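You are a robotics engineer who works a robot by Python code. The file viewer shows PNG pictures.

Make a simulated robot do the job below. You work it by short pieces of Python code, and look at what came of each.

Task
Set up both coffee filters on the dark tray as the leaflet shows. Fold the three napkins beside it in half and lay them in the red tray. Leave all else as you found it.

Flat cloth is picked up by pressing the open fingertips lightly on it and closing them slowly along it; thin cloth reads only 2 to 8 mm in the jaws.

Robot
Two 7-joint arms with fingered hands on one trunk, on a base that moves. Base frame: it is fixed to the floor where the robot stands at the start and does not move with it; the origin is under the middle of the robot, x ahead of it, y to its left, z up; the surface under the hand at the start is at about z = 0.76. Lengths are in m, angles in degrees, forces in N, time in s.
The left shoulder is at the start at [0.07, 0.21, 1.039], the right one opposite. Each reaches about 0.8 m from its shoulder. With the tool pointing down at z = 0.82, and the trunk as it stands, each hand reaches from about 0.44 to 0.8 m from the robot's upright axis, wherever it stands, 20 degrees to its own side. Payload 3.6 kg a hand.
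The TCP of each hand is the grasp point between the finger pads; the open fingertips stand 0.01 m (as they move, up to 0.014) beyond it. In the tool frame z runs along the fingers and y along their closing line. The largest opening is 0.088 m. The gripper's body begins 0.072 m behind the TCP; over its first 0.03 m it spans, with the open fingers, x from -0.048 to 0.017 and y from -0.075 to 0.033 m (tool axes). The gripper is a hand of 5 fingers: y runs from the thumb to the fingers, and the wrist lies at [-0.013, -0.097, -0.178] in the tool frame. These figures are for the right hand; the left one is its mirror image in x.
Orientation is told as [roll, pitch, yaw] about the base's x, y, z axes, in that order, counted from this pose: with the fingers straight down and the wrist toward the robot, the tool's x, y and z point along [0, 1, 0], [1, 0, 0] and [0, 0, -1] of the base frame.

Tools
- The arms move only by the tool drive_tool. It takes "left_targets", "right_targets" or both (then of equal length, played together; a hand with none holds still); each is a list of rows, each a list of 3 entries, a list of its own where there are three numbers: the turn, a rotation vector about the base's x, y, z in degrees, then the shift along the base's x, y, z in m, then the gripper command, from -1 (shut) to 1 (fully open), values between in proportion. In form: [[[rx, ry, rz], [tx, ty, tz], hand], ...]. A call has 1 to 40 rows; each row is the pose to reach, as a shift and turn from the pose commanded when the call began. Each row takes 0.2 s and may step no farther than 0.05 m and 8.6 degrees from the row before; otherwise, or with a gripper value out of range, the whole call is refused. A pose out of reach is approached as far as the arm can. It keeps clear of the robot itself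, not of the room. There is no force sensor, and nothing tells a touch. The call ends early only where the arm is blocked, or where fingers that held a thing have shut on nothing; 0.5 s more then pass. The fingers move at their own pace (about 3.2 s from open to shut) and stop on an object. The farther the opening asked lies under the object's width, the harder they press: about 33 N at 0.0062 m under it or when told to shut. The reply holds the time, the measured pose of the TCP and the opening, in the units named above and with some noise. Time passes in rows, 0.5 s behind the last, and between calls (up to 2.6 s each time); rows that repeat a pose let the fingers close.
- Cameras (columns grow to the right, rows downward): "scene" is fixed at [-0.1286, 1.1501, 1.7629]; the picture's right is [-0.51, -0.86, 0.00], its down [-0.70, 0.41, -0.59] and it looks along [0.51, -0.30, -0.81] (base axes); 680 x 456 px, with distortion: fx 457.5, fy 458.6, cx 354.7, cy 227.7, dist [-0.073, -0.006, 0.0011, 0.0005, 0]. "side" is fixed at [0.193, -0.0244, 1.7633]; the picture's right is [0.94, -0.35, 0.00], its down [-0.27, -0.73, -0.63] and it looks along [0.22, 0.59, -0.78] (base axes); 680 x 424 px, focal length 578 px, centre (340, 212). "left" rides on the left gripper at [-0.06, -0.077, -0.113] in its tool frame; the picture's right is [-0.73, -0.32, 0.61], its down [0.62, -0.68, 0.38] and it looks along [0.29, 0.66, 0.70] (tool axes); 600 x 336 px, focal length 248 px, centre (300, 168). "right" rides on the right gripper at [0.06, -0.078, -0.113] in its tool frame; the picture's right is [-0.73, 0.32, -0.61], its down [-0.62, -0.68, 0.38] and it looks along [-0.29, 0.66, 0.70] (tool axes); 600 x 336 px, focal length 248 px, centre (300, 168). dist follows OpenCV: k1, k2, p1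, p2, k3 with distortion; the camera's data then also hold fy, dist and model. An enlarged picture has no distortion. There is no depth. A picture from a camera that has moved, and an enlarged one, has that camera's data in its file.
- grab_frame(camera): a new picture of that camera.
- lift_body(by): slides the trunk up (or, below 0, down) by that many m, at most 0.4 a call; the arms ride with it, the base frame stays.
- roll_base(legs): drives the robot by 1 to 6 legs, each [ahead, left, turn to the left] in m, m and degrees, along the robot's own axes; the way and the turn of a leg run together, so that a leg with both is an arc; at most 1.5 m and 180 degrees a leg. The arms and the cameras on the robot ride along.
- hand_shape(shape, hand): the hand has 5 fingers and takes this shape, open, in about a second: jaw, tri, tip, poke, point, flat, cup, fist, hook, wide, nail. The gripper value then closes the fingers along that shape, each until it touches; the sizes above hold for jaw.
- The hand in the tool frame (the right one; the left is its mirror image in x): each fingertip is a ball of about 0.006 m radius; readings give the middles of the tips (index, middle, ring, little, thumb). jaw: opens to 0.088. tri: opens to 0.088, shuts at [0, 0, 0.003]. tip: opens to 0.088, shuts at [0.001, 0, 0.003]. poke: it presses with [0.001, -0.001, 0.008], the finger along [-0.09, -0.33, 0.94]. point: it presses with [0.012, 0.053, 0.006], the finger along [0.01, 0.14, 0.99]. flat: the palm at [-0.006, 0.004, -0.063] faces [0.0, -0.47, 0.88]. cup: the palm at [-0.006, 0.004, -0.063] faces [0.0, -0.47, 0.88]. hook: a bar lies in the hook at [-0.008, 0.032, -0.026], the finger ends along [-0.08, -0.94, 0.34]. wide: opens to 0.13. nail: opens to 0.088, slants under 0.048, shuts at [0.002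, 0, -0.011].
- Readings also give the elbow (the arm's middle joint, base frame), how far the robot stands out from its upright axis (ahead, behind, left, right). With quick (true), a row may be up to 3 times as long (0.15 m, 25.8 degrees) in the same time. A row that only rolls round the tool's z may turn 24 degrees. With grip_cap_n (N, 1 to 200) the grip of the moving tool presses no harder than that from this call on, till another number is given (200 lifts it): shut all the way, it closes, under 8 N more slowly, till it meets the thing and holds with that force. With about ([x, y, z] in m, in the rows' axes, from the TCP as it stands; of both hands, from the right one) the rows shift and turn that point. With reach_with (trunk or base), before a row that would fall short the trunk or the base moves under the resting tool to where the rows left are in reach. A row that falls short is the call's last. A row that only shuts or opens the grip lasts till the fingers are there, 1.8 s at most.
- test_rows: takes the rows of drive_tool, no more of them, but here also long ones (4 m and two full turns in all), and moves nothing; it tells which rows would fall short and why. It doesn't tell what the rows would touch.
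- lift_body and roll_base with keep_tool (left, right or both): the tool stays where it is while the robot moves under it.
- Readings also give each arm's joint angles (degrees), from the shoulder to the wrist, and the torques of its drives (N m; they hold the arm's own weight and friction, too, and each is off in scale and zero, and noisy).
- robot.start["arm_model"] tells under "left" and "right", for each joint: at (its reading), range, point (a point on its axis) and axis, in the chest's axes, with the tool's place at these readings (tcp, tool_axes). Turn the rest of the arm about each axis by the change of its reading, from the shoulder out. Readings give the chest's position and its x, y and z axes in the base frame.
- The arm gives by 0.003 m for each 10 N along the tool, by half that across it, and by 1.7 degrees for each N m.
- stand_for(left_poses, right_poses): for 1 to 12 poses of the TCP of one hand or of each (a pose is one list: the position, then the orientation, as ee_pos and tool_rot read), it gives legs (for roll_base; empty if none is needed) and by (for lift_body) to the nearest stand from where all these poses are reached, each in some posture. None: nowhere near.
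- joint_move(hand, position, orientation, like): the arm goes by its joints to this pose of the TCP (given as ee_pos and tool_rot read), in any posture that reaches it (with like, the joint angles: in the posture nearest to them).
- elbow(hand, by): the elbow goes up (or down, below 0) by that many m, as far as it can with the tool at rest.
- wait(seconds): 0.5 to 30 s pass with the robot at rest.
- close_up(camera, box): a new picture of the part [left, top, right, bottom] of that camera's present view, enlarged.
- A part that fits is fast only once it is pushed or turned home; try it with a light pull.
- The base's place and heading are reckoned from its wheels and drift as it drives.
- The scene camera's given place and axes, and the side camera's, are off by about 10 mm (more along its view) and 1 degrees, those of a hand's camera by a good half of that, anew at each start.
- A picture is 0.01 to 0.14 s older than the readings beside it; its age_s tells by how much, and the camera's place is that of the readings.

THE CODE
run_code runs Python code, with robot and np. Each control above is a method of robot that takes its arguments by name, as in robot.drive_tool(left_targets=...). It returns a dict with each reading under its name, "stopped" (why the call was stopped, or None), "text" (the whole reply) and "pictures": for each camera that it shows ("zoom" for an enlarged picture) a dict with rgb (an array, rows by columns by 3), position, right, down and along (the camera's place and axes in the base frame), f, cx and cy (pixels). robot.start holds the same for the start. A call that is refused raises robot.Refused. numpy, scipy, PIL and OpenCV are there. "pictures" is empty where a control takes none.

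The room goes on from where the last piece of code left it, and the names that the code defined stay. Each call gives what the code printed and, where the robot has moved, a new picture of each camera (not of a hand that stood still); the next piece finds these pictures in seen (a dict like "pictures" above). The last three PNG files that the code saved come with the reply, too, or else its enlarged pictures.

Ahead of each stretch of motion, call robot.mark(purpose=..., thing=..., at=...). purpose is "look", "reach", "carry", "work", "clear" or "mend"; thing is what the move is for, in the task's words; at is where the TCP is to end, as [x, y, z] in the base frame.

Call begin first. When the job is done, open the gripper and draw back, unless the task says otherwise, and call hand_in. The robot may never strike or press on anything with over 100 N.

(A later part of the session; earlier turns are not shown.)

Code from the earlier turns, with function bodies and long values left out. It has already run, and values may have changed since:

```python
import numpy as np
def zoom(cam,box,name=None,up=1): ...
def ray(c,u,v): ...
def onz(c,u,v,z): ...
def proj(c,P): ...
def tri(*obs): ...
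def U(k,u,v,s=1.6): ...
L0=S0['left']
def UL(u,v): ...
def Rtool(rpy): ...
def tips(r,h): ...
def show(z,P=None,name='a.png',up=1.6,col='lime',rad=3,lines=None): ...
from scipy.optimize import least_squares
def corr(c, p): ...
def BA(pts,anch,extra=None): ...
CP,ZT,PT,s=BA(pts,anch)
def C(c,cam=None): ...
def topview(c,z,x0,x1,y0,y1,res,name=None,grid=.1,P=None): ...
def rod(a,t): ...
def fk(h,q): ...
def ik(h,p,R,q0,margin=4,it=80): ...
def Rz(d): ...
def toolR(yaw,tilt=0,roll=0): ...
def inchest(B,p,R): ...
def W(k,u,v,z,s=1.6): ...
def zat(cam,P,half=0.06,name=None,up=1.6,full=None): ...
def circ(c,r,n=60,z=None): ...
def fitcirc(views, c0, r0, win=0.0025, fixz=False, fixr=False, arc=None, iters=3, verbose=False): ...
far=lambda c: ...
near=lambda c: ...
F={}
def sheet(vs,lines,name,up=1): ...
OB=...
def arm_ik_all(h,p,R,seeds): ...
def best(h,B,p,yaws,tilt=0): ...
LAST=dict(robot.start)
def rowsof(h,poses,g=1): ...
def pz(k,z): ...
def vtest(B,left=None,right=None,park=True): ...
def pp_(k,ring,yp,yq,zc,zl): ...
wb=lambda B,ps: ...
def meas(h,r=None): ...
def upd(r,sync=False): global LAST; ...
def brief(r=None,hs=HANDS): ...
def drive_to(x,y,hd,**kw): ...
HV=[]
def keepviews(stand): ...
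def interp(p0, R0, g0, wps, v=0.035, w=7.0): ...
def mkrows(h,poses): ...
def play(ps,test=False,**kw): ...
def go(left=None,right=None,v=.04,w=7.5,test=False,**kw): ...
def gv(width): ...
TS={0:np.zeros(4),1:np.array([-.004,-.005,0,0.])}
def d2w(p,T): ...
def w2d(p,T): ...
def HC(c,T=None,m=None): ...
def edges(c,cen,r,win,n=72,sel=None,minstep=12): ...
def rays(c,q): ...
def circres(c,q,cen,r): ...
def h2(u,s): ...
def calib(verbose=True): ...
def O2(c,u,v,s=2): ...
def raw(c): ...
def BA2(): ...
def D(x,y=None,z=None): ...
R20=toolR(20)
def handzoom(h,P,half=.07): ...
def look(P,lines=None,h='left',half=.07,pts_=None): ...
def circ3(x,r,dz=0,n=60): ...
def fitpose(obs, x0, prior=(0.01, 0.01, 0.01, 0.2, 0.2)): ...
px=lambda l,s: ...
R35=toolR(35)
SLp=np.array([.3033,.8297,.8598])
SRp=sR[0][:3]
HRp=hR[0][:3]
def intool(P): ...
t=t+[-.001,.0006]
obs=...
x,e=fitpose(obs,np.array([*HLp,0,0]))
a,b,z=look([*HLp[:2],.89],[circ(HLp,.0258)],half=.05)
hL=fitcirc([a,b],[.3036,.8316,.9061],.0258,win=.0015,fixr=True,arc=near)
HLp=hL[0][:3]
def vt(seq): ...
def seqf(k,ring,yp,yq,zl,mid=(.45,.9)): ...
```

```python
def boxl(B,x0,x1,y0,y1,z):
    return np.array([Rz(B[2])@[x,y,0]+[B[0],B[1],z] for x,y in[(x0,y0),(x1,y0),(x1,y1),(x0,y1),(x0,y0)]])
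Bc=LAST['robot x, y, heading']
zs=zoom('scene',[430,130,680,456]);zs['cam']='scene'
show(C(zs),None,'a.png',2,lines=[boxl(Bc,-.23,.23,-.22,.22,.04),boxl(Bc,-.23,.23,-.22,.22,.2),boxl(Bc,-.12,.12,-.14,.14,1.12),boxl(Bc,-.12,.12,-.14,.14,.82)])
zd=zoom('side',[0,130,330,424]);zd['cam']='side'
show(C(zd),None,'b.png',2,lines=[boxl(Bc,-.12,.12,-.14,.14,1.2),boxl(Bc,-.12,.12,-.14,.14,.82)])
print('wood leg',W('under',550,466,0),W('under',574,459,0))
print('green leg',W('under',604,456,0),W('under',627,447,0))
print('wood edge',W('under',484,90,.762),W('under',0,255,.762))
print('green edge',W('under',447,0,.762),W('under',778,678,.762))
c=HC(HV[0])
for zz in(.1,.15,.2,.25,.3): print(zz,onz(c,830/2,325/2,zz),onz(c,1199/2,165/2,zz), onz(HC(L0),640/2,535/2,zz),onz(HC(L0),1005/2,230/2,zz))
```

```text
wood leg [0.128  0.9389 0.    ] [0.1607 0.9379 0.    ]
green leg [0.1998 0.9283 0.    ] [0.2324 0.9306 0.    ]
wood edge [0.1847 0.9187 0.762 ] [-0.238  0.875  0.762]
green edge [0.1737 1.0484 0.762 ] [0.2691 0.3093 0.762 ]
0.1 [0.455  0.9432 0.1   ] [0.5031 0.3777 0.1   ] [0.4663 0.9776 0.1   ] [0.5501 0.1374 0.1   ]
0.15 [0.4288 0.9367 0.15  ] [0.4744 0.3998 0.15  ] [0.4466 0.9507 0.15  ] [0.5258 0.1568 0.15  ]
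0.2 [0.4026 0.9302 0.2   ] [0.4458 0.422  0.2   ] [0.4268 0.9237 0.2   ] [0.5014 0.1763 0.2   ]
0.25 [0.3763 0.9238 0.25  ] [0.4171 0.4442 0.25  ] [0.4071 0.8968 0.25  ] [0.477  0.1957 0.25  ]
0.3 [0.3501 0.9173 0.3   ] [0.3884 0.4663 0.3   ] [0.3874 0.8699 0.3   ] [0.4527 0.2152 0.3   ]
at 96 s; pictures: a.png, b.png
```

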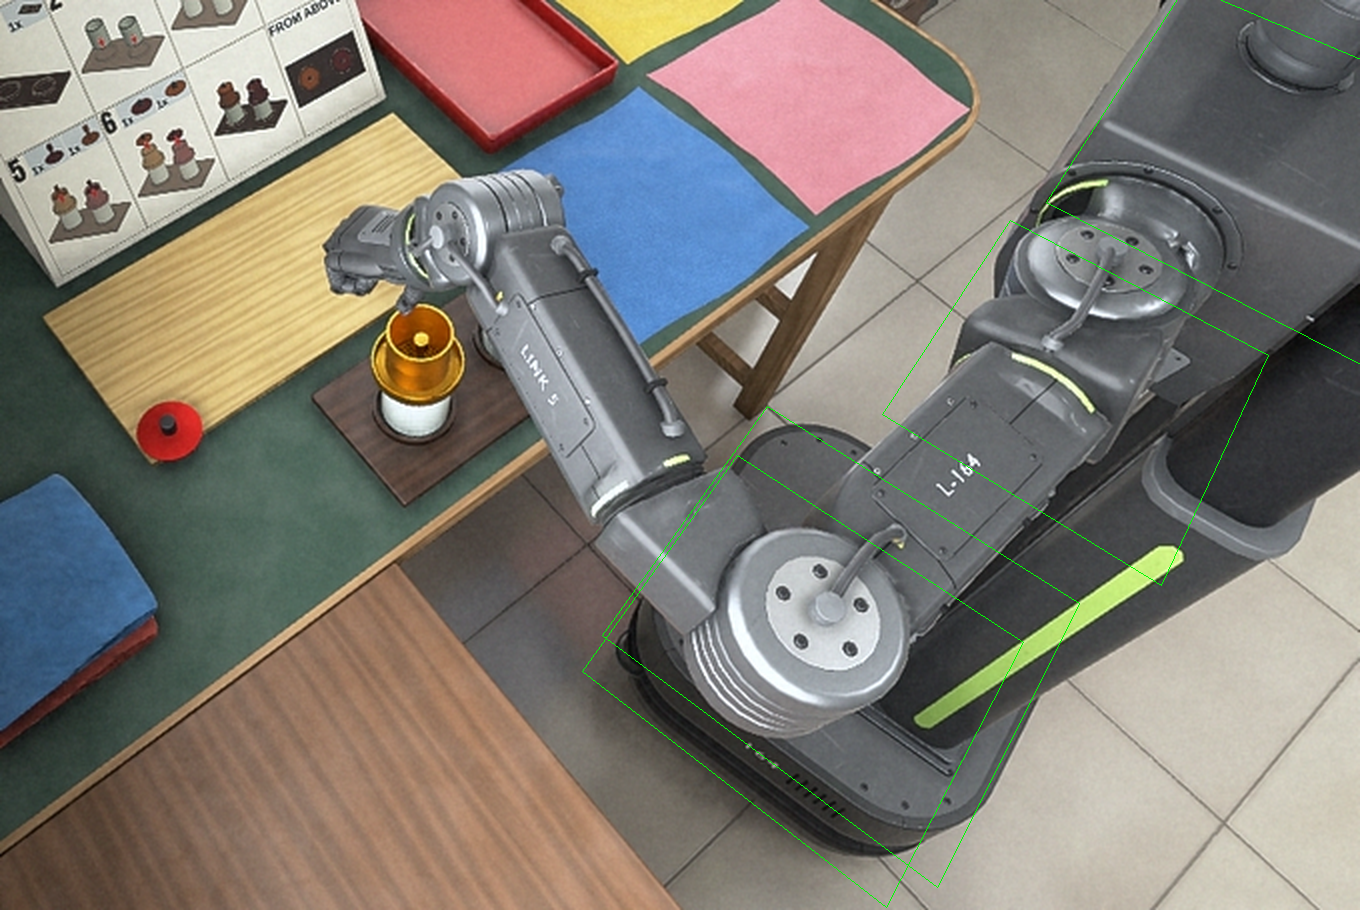

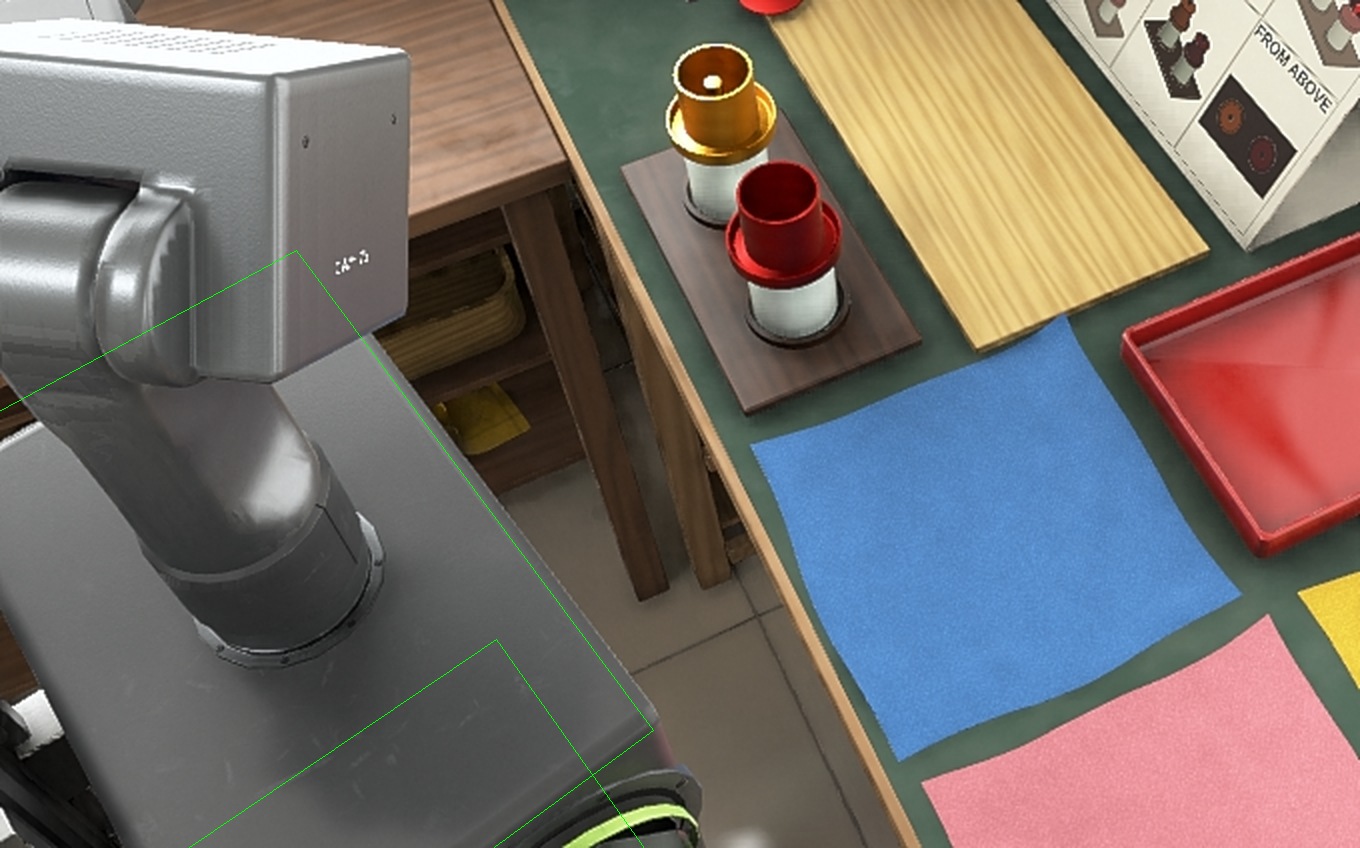

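```python
robot.mark(purpose='reach',thing='red press',at=[.5453,1.2267,.8025])
r=drive_to(.05,.65,7);print(r['stopped']);brief()
ST=2;TS[2]=TS[1].copy()
```

```text
None
t 98.1 stopped None base [0.0483, 0.6574, 8.0] chest [0.0499, 0.6554, 1.1188]
  left [0.4753, 1.1159, 0.9642] [-0.3, 0.0, 8.0] w 0.0321 cmd [0.4753 1.1159 0.9642] q [77.1, 86.9, -72.1, 113.6, 73.7, -61.9, 30.6] elb [0.091, 1.18, 1.118]
  right [0.5804, 0.3885, 0.9806] [-0.2, 0.0, 18.0] w 0.0878 cmd [0.5804 0.3885 0.9806] q [126.8, 80.3, -122.6, 116.9, -100.8, 57.5, -150.2] elb [0.256, 0.17, 1.152]
at 98 s; pictures: scene, right, left, side
```

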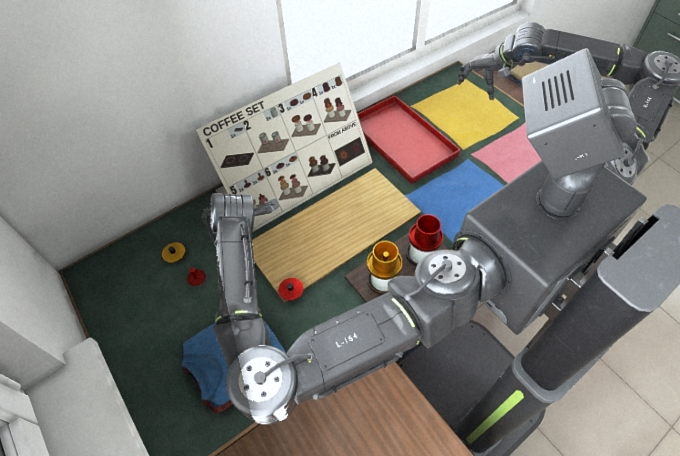

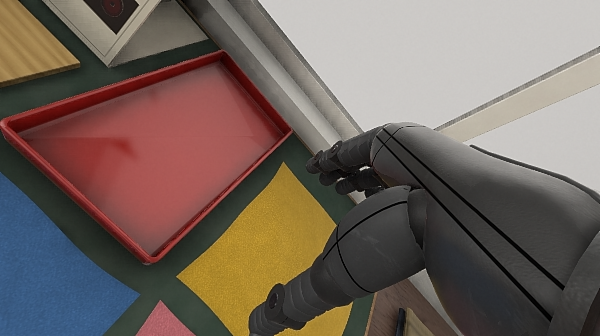

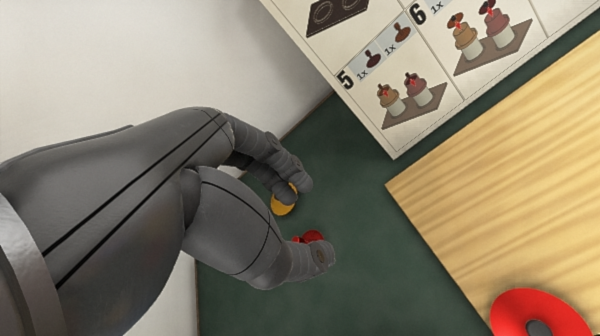

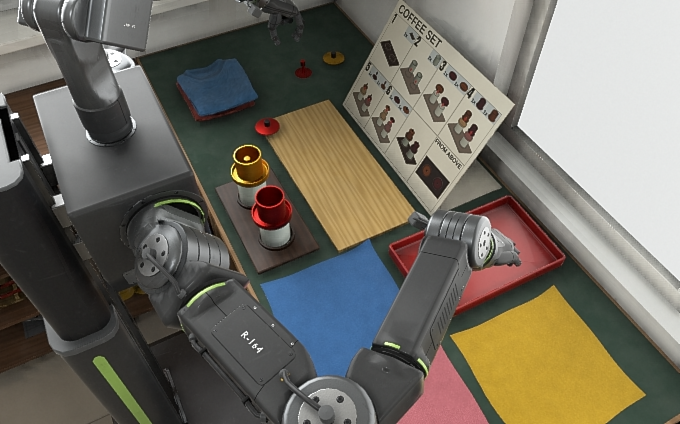

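```python
keepviews(2);lv,rv=HV[-2:]
def fitT(pobs,eobs=(),T0=None,sig=(.02,.02,.0005,.7)):
    T0=TS[ST].copy() if T0 is None else T0
    def f(T):
        r=list((T-T0)/sig)
        for c,u,v,p,s in pobs: r+=list((proj(HC(c,T),p)[0]-[u,v])/s)
        for c,q,cen,rr in eobs: r+=list(circres(HC(c,T),q,cen,rr)/.0003/np.sqrt(max(1,len(q)/8)))
        return np.array(r)
    s=least_squares(f,T0,loss='soft_l1',x_scale=[.002,.002,.002,.3]);return s.x,s.fun
P2=[(lv,385,185,PT['bd_pp'],1.),(rv,140,294,PT['b_pm'],1.),(rv,177,277,PT['y_mp'],1.),(rv,160,299,PT['p_pp'],1.),(rv,80,65,PT['bd_pm'],1.),(rv,284,162,PT['y_pp'],1.)]
TS[2],e=fitT(P2);print(TS[2],e)
rp=F['rpr'][0][:2];R15=toolR(15)
go(left=[(D(rp+[-.02,-.03],.88),R15,gv(.032),.035),(D(rp,.85),R15,gv(.032),.025),(D(rp,.828),R15,gv(.032),.015)])
brief(hs=['left'])
a,b,z=look([*rp,.80],[circ(F['rpr'][0][:3],.0235),circ([*rp,.8045],.0065)],pts_=d2w(tips(LAST,'left'),TS[ST]),half=.05)
```

```text
[-0.0022 -0.007   0.0008 -0.301 ] [-0.0446 -0.3362  0.2319 -0.4368  0.7894 -1.3026  0.0662  0.2835 -0.6712 -0.462   0.7791  0.3231 -0.337  -1.6187 -0.3813 -0.1375]
t 100.3 stopped None base [0.0482, 0.6574, 8.0] chest [0.0501, 0.6549, 1.1188]
  left [0.5448, 1.2335, 0.8273] [0.0, 0.1, 15.0] w 0.0321 cmd [0.545  1.2345 0.8272] q [64.7, 71.1, -76.6, 74.5, 75.8, -41.4, 15.1] elb [0.166, 1.167, 1.071]
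at 100 s; pictures: scene, left, side, a.png, b.png, c.png
```

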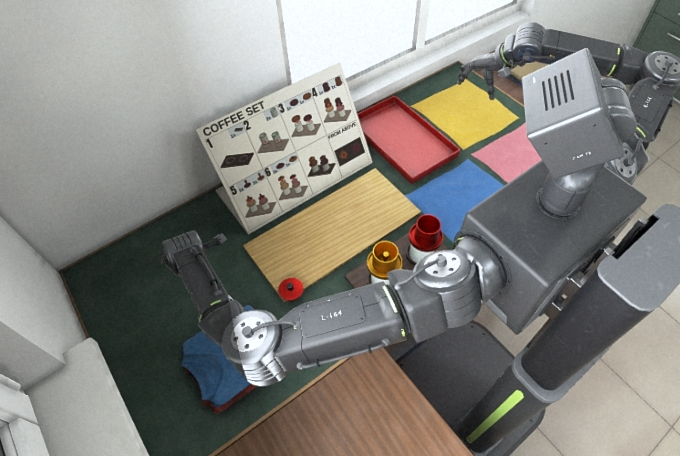

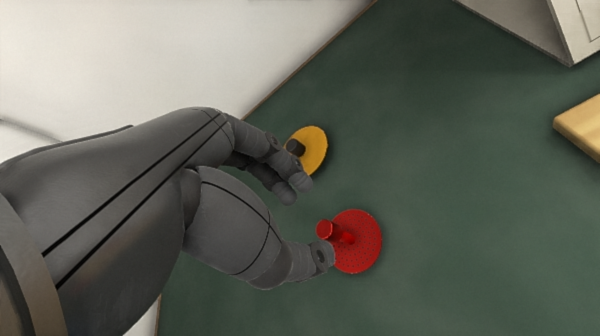

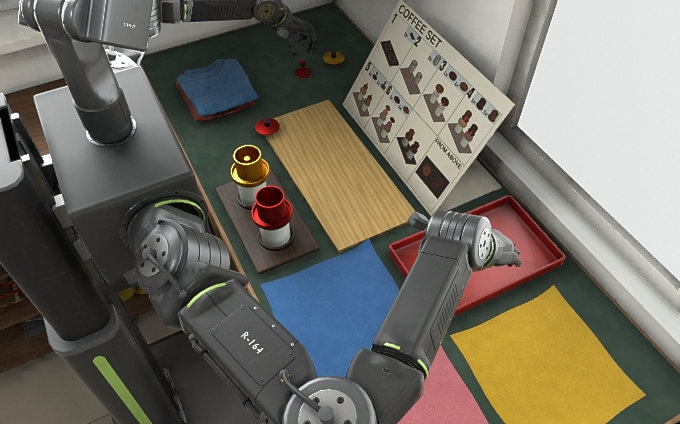

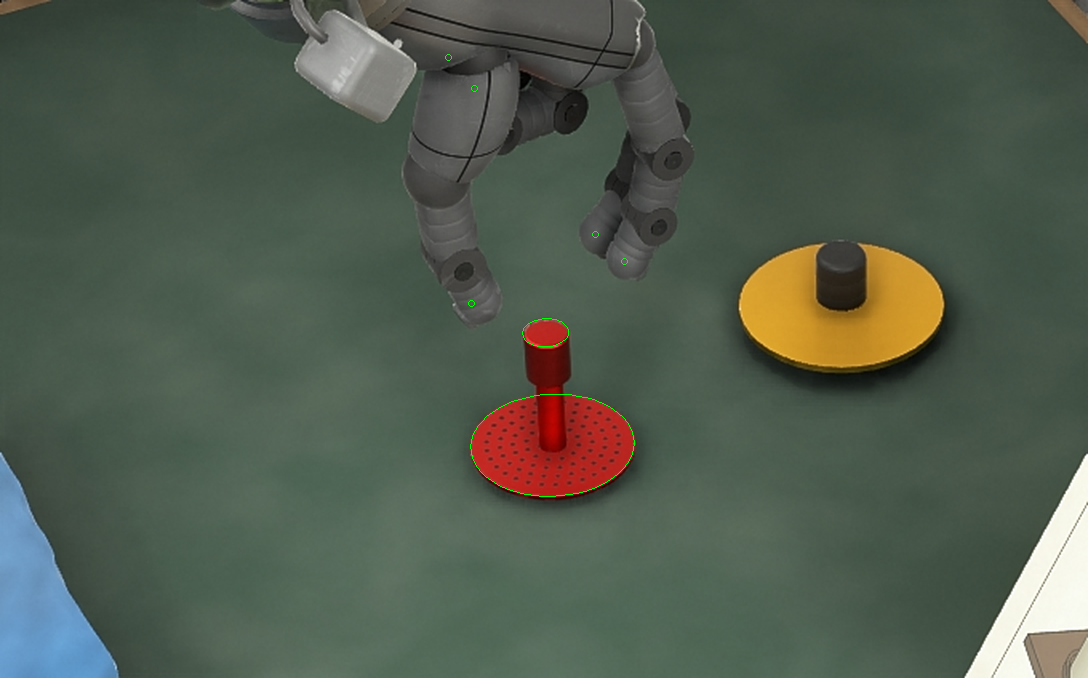

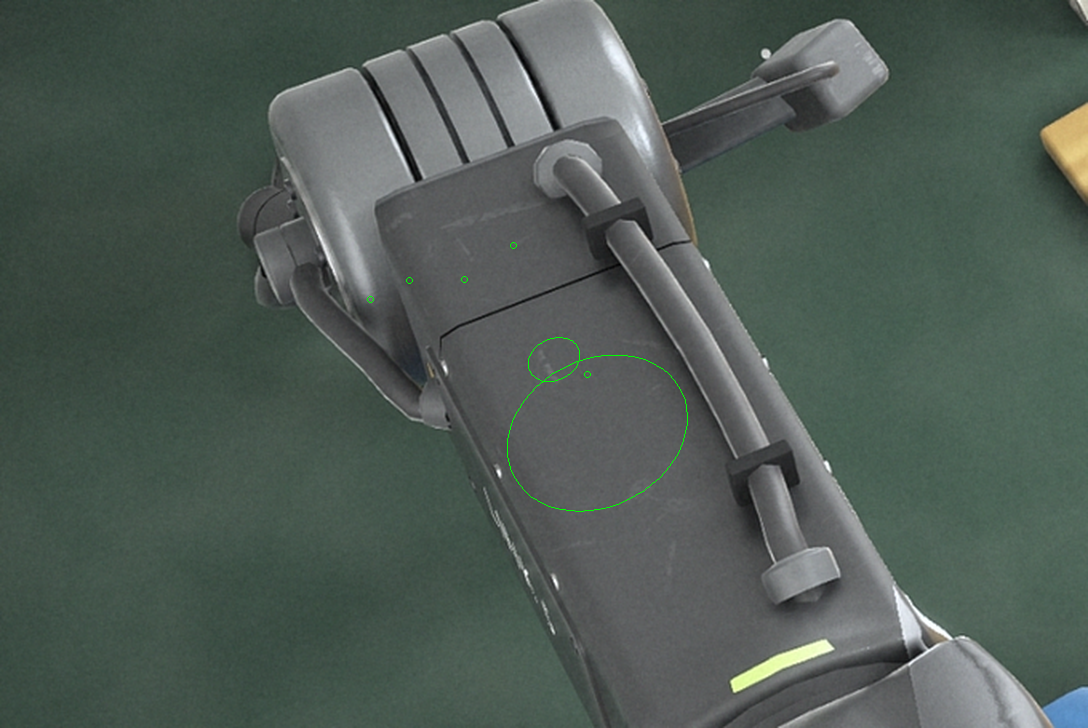

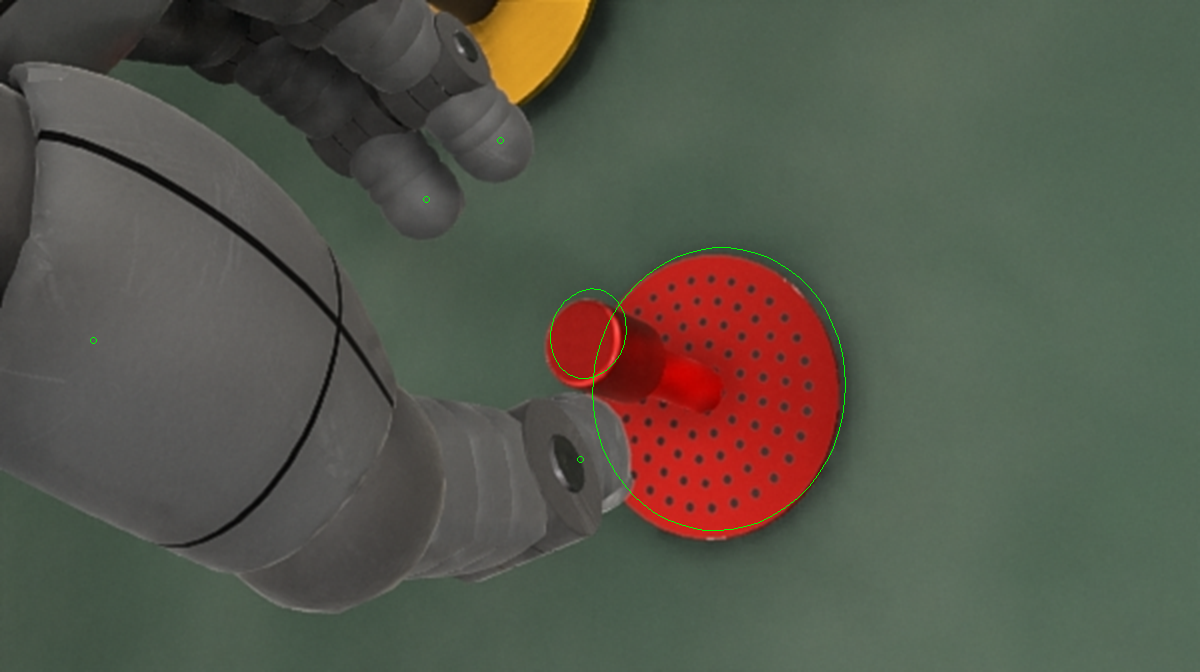

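```python
fr=fitcirc([HC(z)],F['rpr'][0][:3]+[-.001,0,0],.0235,win=.002,fixr=True,fixz=True,arc=lambda c:c>-.5);print(fr,rp)
E2=[(z,edges(HC(z),fr[0][:3],.0235,.001,sel=lambda c:c>-.5),F['rpr'][0][:3],.0235)]
gD=D(fr[0][:2],.8025)
TS[2],e=fitT(P2,E2,T0=TS[1]);print(TS[2],e[:16],gD,D(rp,.8025))
dd=np.array([0,.0007,0])
go(left=[(gD+dd+[0,0,.0125],R15,gv(.028),.014),(gD+dd,R15,gv(.026),.007),(gD+dd,R15,gv(.026)),(gD+dd,R15,-1)],grip_cap_n=8)
brief(hs=['left']);print(LAST['left_fingertips'])
assert LAST['left_gripper_width']>.003
Rm=toolR(-95);t=HRp[:2]+[.0,.0]
path=[(gD+[-.002,-.002,.03],R15,-1,.015),(D([.50,1.10],.93),toolR(-20),-1,.035),(D([.45,.88],.965),toolR(-65),-1,.035),(D(t+[.03,.03],.965),Rm,-1,.03),(D(t,.964),Rm,-1,.02),(D(t,.954),Rm,-1,.01)]
robot.mark(purpose='carry',thing='red press',at=D(t,.9025).tolist())
go(left=path)
brief(hs=['left']);print(LAST['left_fingertips'])
tcp=d2w(meas('left')[0],TS[ST]);zt_=tcp[2]-.0371
a,b,z=look([*HRp[:2],.925],[circ([*HRp[:2],zt_],.0235),circ(HRp,.0258)],half=.05)
print(fitcirc([a],[*HRp[:2],zt_],.0235,win=.003,fixr=True,fixz=True),HRp,zt_)
```

```text
(array([0.5446, 1.2283, 0.7658, 0.0235]), 0.05199169710442056, 60) [0.5453 1.2267]
[-0.0018 -0.0083  0.0004 -0.3557] [-0.024  -0.3991 -0.4098 -0.5149 -0.016  -0.4068 -0.8139 -0.6682 -1.4324 -1.3809 -0.0324 -0.6104 -1.4597 -2.7612 -0.8473 -0.8958] [0.5443 1.2361 0.8017] [0.5442 1.2359 0.8021]
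t 103.1 stopped None base [0.0482, 0.6574, 8.0] chest [0.0501, 0.6548, 1.1188]
  left [0.5438, 1.2364, 0.8024] [0.1, 0.0, 15.0] w 0.0048 cmd [0.5443 1.2368 0.8017] q [62.0, 69.6, -76.9, 71.7, 76.3, -38.0, 14.0] elb [0.17, 1.164, 1.062]
[[-0.0068, 0.008, 0.0033], [0.0071, 0.009, 0.0045], [0.0208, -0.0056, -0.0503], [0.0299, -0.0073, -0.0554], [-0.0009, -0.0102, 0.0025]]
t 108.7 stopped None base [0.0482, 0.6575, 8.0] chest [0.0502, 0.6539, 1.1186]
  left [0.3177, 0.7131, 0.9546] [0.0, 0.1, -94.8] w 0.0057 cmd [0.3183 0.7148 0.9536] q [79.6, 43.6, -76.0, 140.8, 94.7, -63.5, -7.1] elb [0.299, 1.094, 1.082]
[[-0.0074, 0.0074, 0.0028], [0.0056, 0.0078, 0.0027], [0.0218, -0.0043, -0.055], [0.0311, -0.0056, -0.0591], [0.0004, -0.0099, 0.0031]]
(array([0.315 , 0.7047, 0.9179, 0.0235]), 0.310242445303463, 75) [0.3162 0.707  0.9056] 0.9179446233875247
at 109 s; pictures: scene, left, side, a.png, b.png, c.png
```

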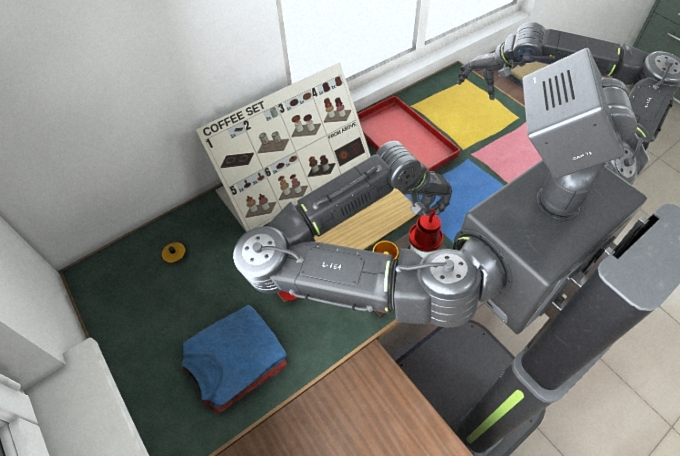

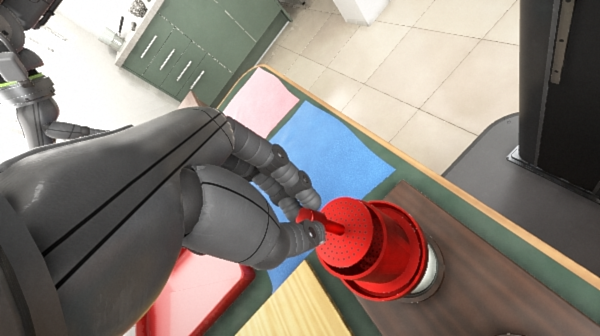

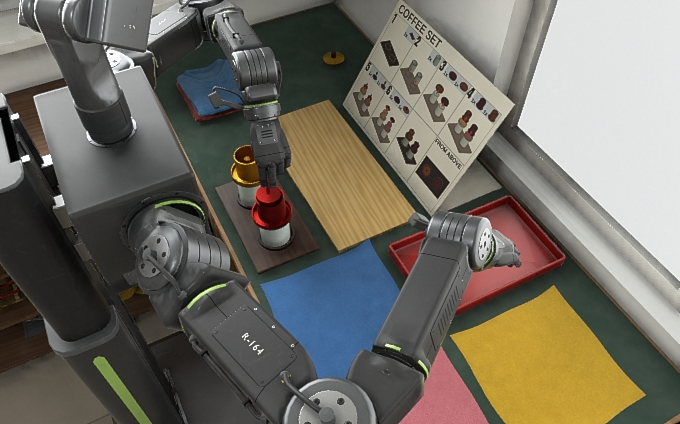

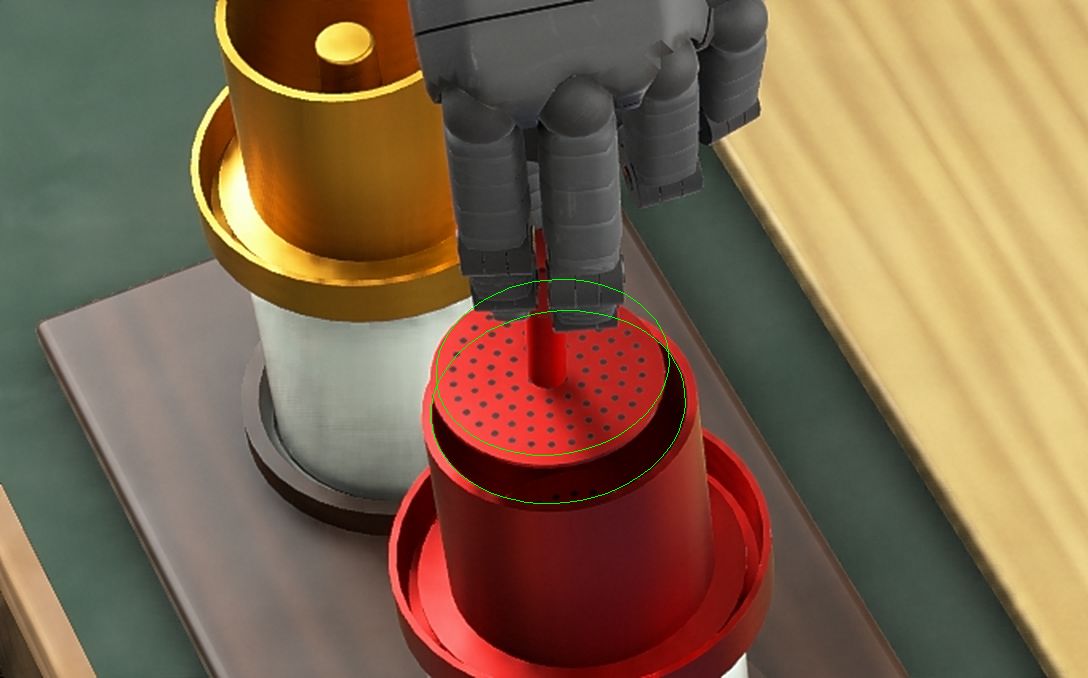

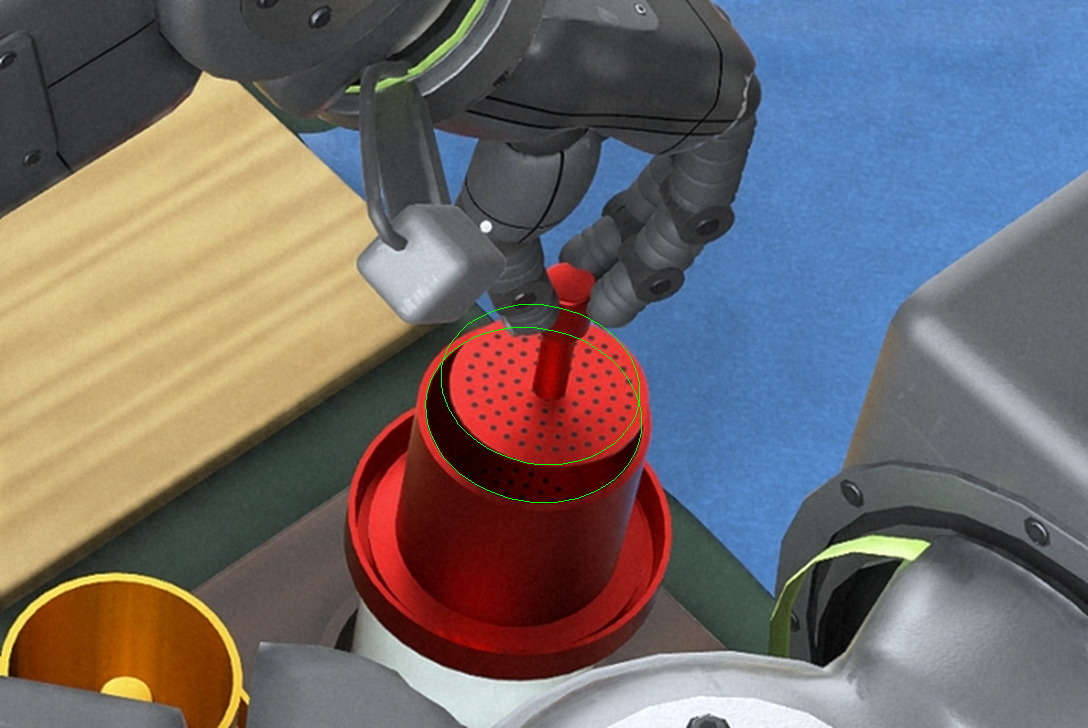

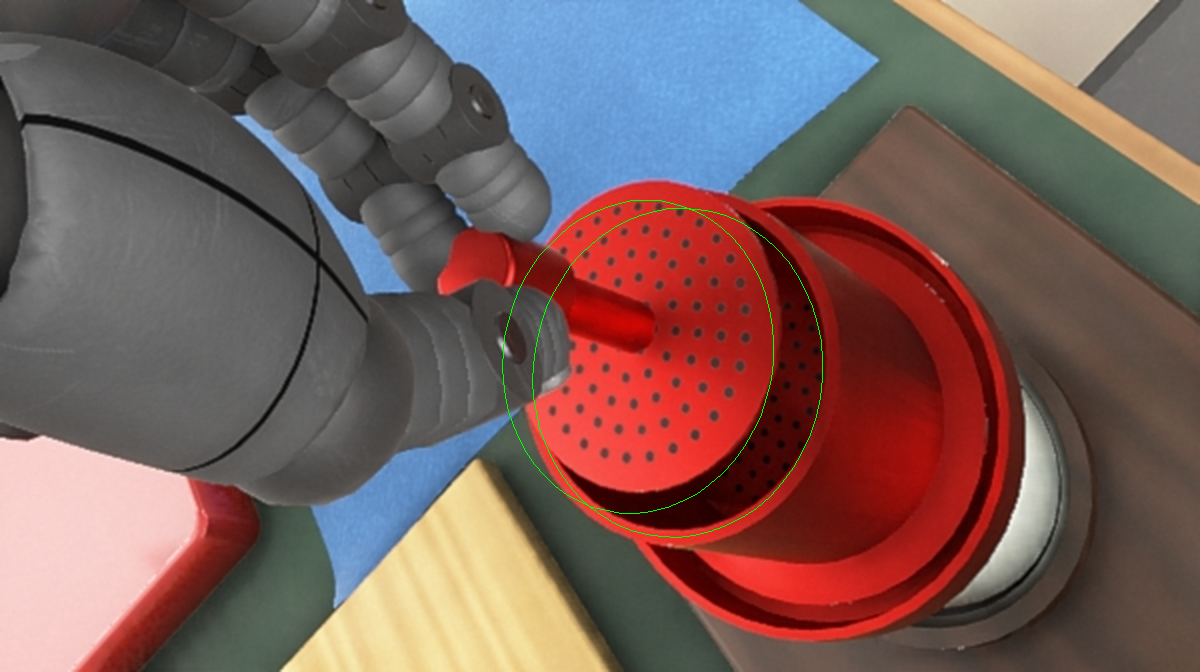

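```python
f1=fitcirc([a,b],[.3152,.7047,zt_],.0235,win=.0012,fixr=True,arc=near);print(f1)
f2=fitcirc([HC(z)],[.3162,.7047,zt_],.0235,win=.0015,fixr=True,fixz=True,arc=lambda c:c>.2);f3=fitcirc([HC(z)],HRp,.0258,win=.0015,fixr=True,fixz=True,arc=lambda c:c>.4);print(f2,f3)
d=((HRp[:2]-f1[0][:2])+(f3[0][:2]-f2[0][:2]))/2;print(d,HRp[:2]-f1[0][:2],f3[0][:2]-f2[0][:2])
assert np.linalg.norm(d)<.004
t=t+d
go(left=[(D(t,.949),Rm,-1,.008),(D(t,.934),Rm,-1,.005),(D(t,.91),Rm,-1,.008),(D(t,.9035),Rm,-1,.004),(D(t,.9035),Rm,-1)])
brief(hs=['left'])
a,b,z=look([*HRp[:2],.905],[circ(HRp,.0258)],half=.05)
```

```text
(array([0.3151, 0.7054, 0.9172, 0.0235]), 0.16256475542100746, 81)
(array([0.3136, 0.7052, 0.9179, 0.0235]), 0.11391577372224515, 39) (array([0.3152, 0.7063, 0.9056, 0.0258]), 0.041115169763825815, 33)
[0.0014 0.0014] [0.0011 0.0016] [0.0016 0.0012]
t 110.9 stopped None base [0.0482, 0.6575, 8.0] chest [0.05, 0.6539, 1.1186]
  left [0.3195, 0.7146, 0.9044] [0.0, 0.1, -94.8] w 0.0071 cmd [0.3196 0.7162 0.9031] q [72.9, 44.7, -81.2, 140.0, 85.6, -60.5, -10.3] elb [0.288, 1.097, 1.053]
at 111 s; pictures: scene, left, side, a.png, b.png, c.png
```

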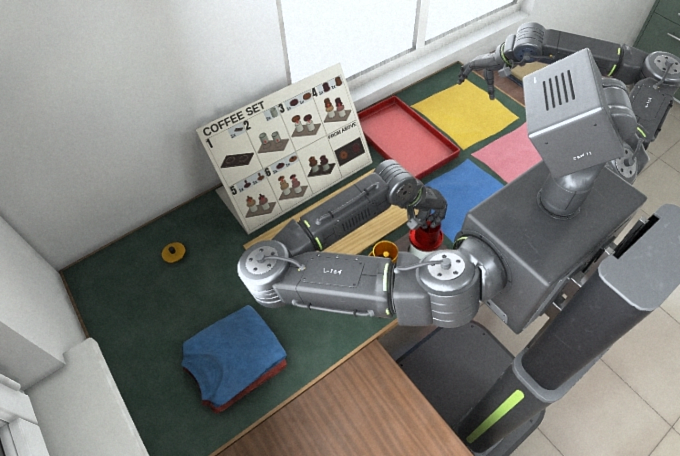

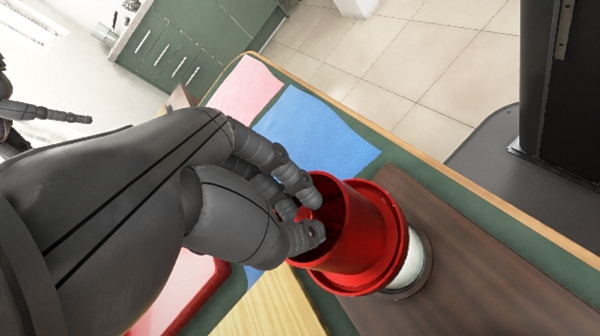

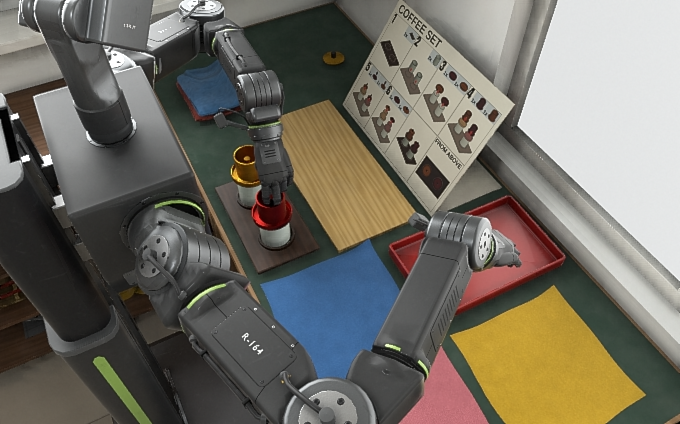

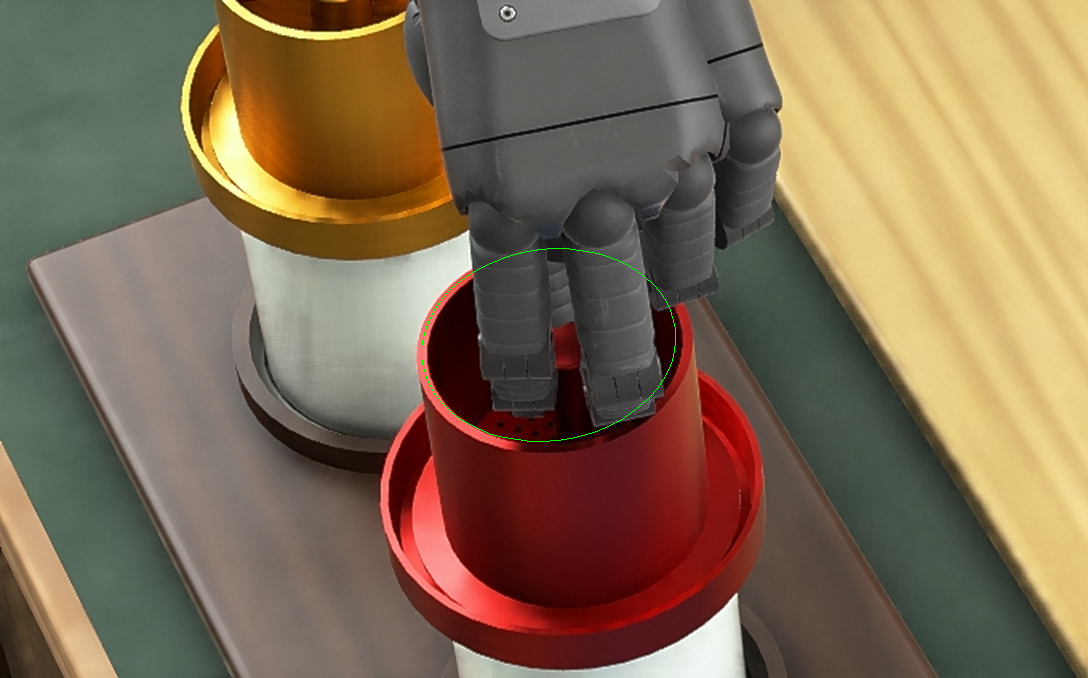

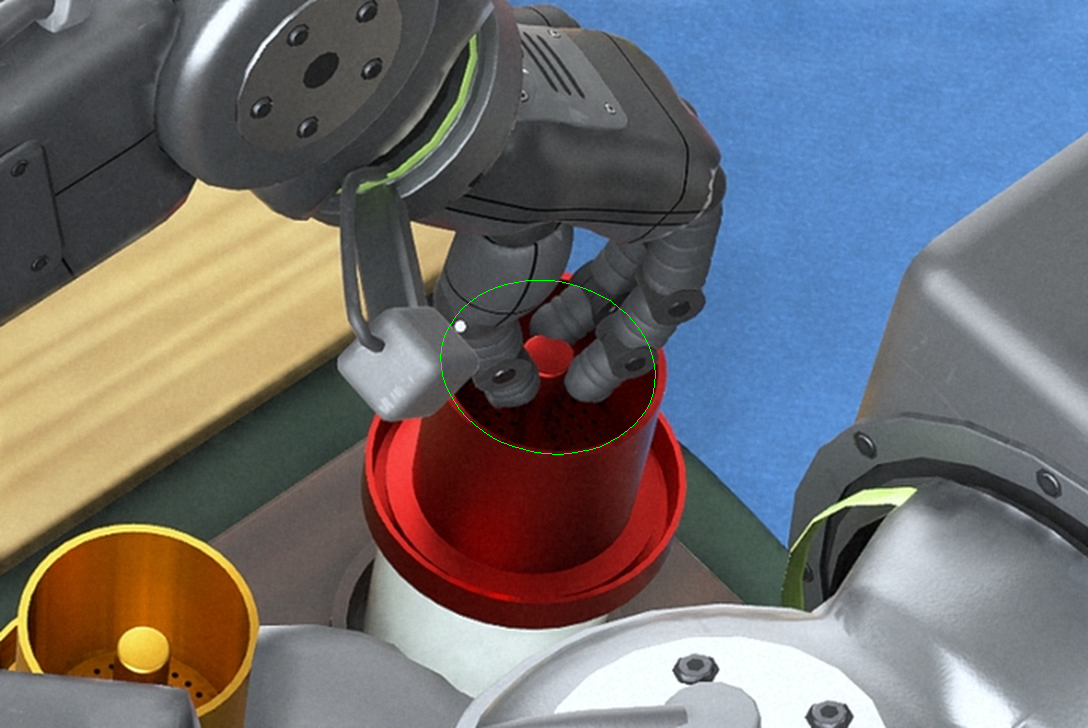

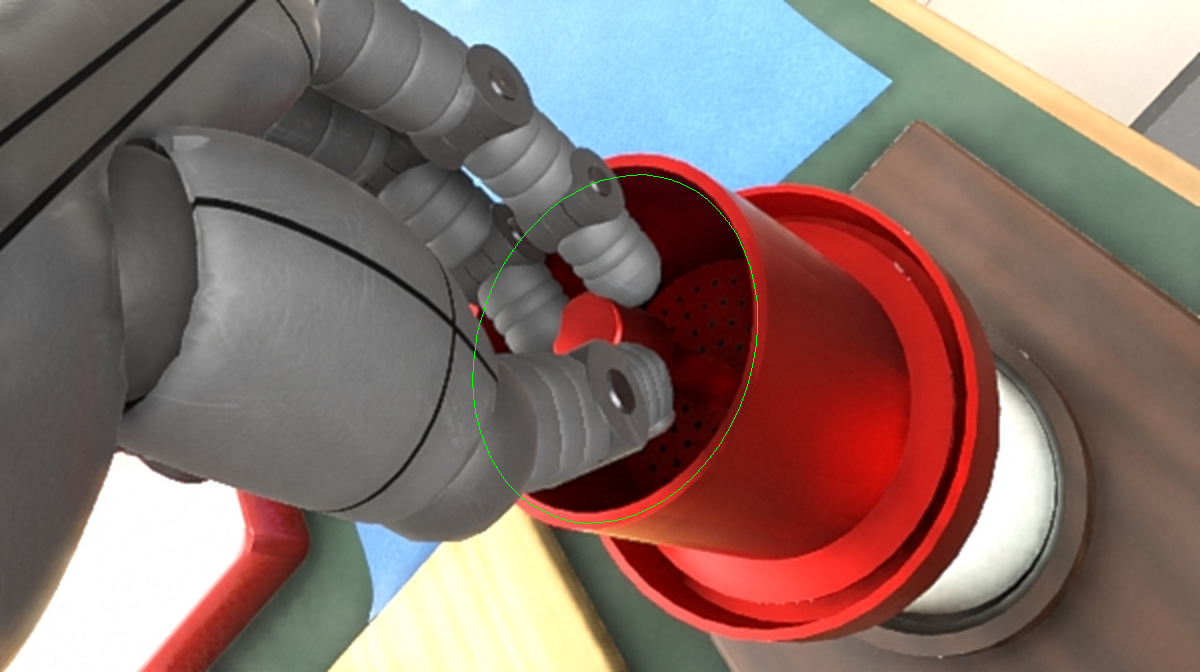

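```python
robot.mark(purpose='clear',thing='red press',at=D(t,.96).tolist())
t2=t+[-.001,.001]
go(left=[(D(t2,.904),Rm,gv(.008)),(D(t2,.904),Rm,gv(.015)),(D(t2,.904),Rm,gv(.015)),(D(t2,.926),Rm,gv(.015),.011),(D(t+[.02,.015],.955),Rm,gv(.02),.03)])
gl=F['glid'][0][:2]
robot.mark(purpose='reach',thing='gold lid',at=D(gl,.786).tolist())
path=[(D([.45,.88],.96),toolR(-60),gv(.034),.04),(D([.52,1.13],.91),toolR(0),gv(.034),.04),(D(gl+[-.015,-.012],.84),R35,gv(.034),.035),(D(gl,.812),R35,gv(.034),.018)]
go(left=path)
brief(hs=['left']);print(LAST['left_fingertips'])
va=C(zat('side',[.31,.77,.87],.1));vb=C(zat('scene',[.31,.77,.87],.1))
hR=fitcirc([va,vb],HRp+[.001,-.001,0],.0258,win=.002,fixr=True,arc=near);print(hR,HRp)
a,b,z=look([*gl,.785],[circ(F['glid'][0][:3],.03),circ([*gl,.788],.007)],pts_=d2w(tips(LAST,'left'),TS[ST]),half=.05)
sheet([va,vb],[circ(HLp,.0258),circ(hR[0][:3],.0258),circ(SRp,.04),circ(SLp,.04)],'b.png')
```

```text
t 118.5 stopped None base [0.0482, 0.6574, 8.0] chest [0.0506, 0.6547, 1.1193]
  left [0.6421, 1.2628, 0.8125] [0.4, -0.1, 34.9] w 0.0342 cmd [0.6421 1.2641 0.8116] q [71.1, 42.1, -73.0, 30.3, 66.9, -44.4, 20.1] elb [0.296, 1.088, 1.048]
[[-0.0069, 0.0233, 0.003], [0.0075, 0.0232, 0.0026], [0.0219, -0.0062, -0.0456], [0.0316, -0.0073, -0.0521], [-0.0002, -0.0234, 0.0018]]
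(array([0.3175, 0.7048, 0.9055, 0.0258]), 0.11585505109523893, 96) [0.3162 0.707  0.9056]
at 118 s; pictures: scene, left, side, a.png, c.png, b.png
```

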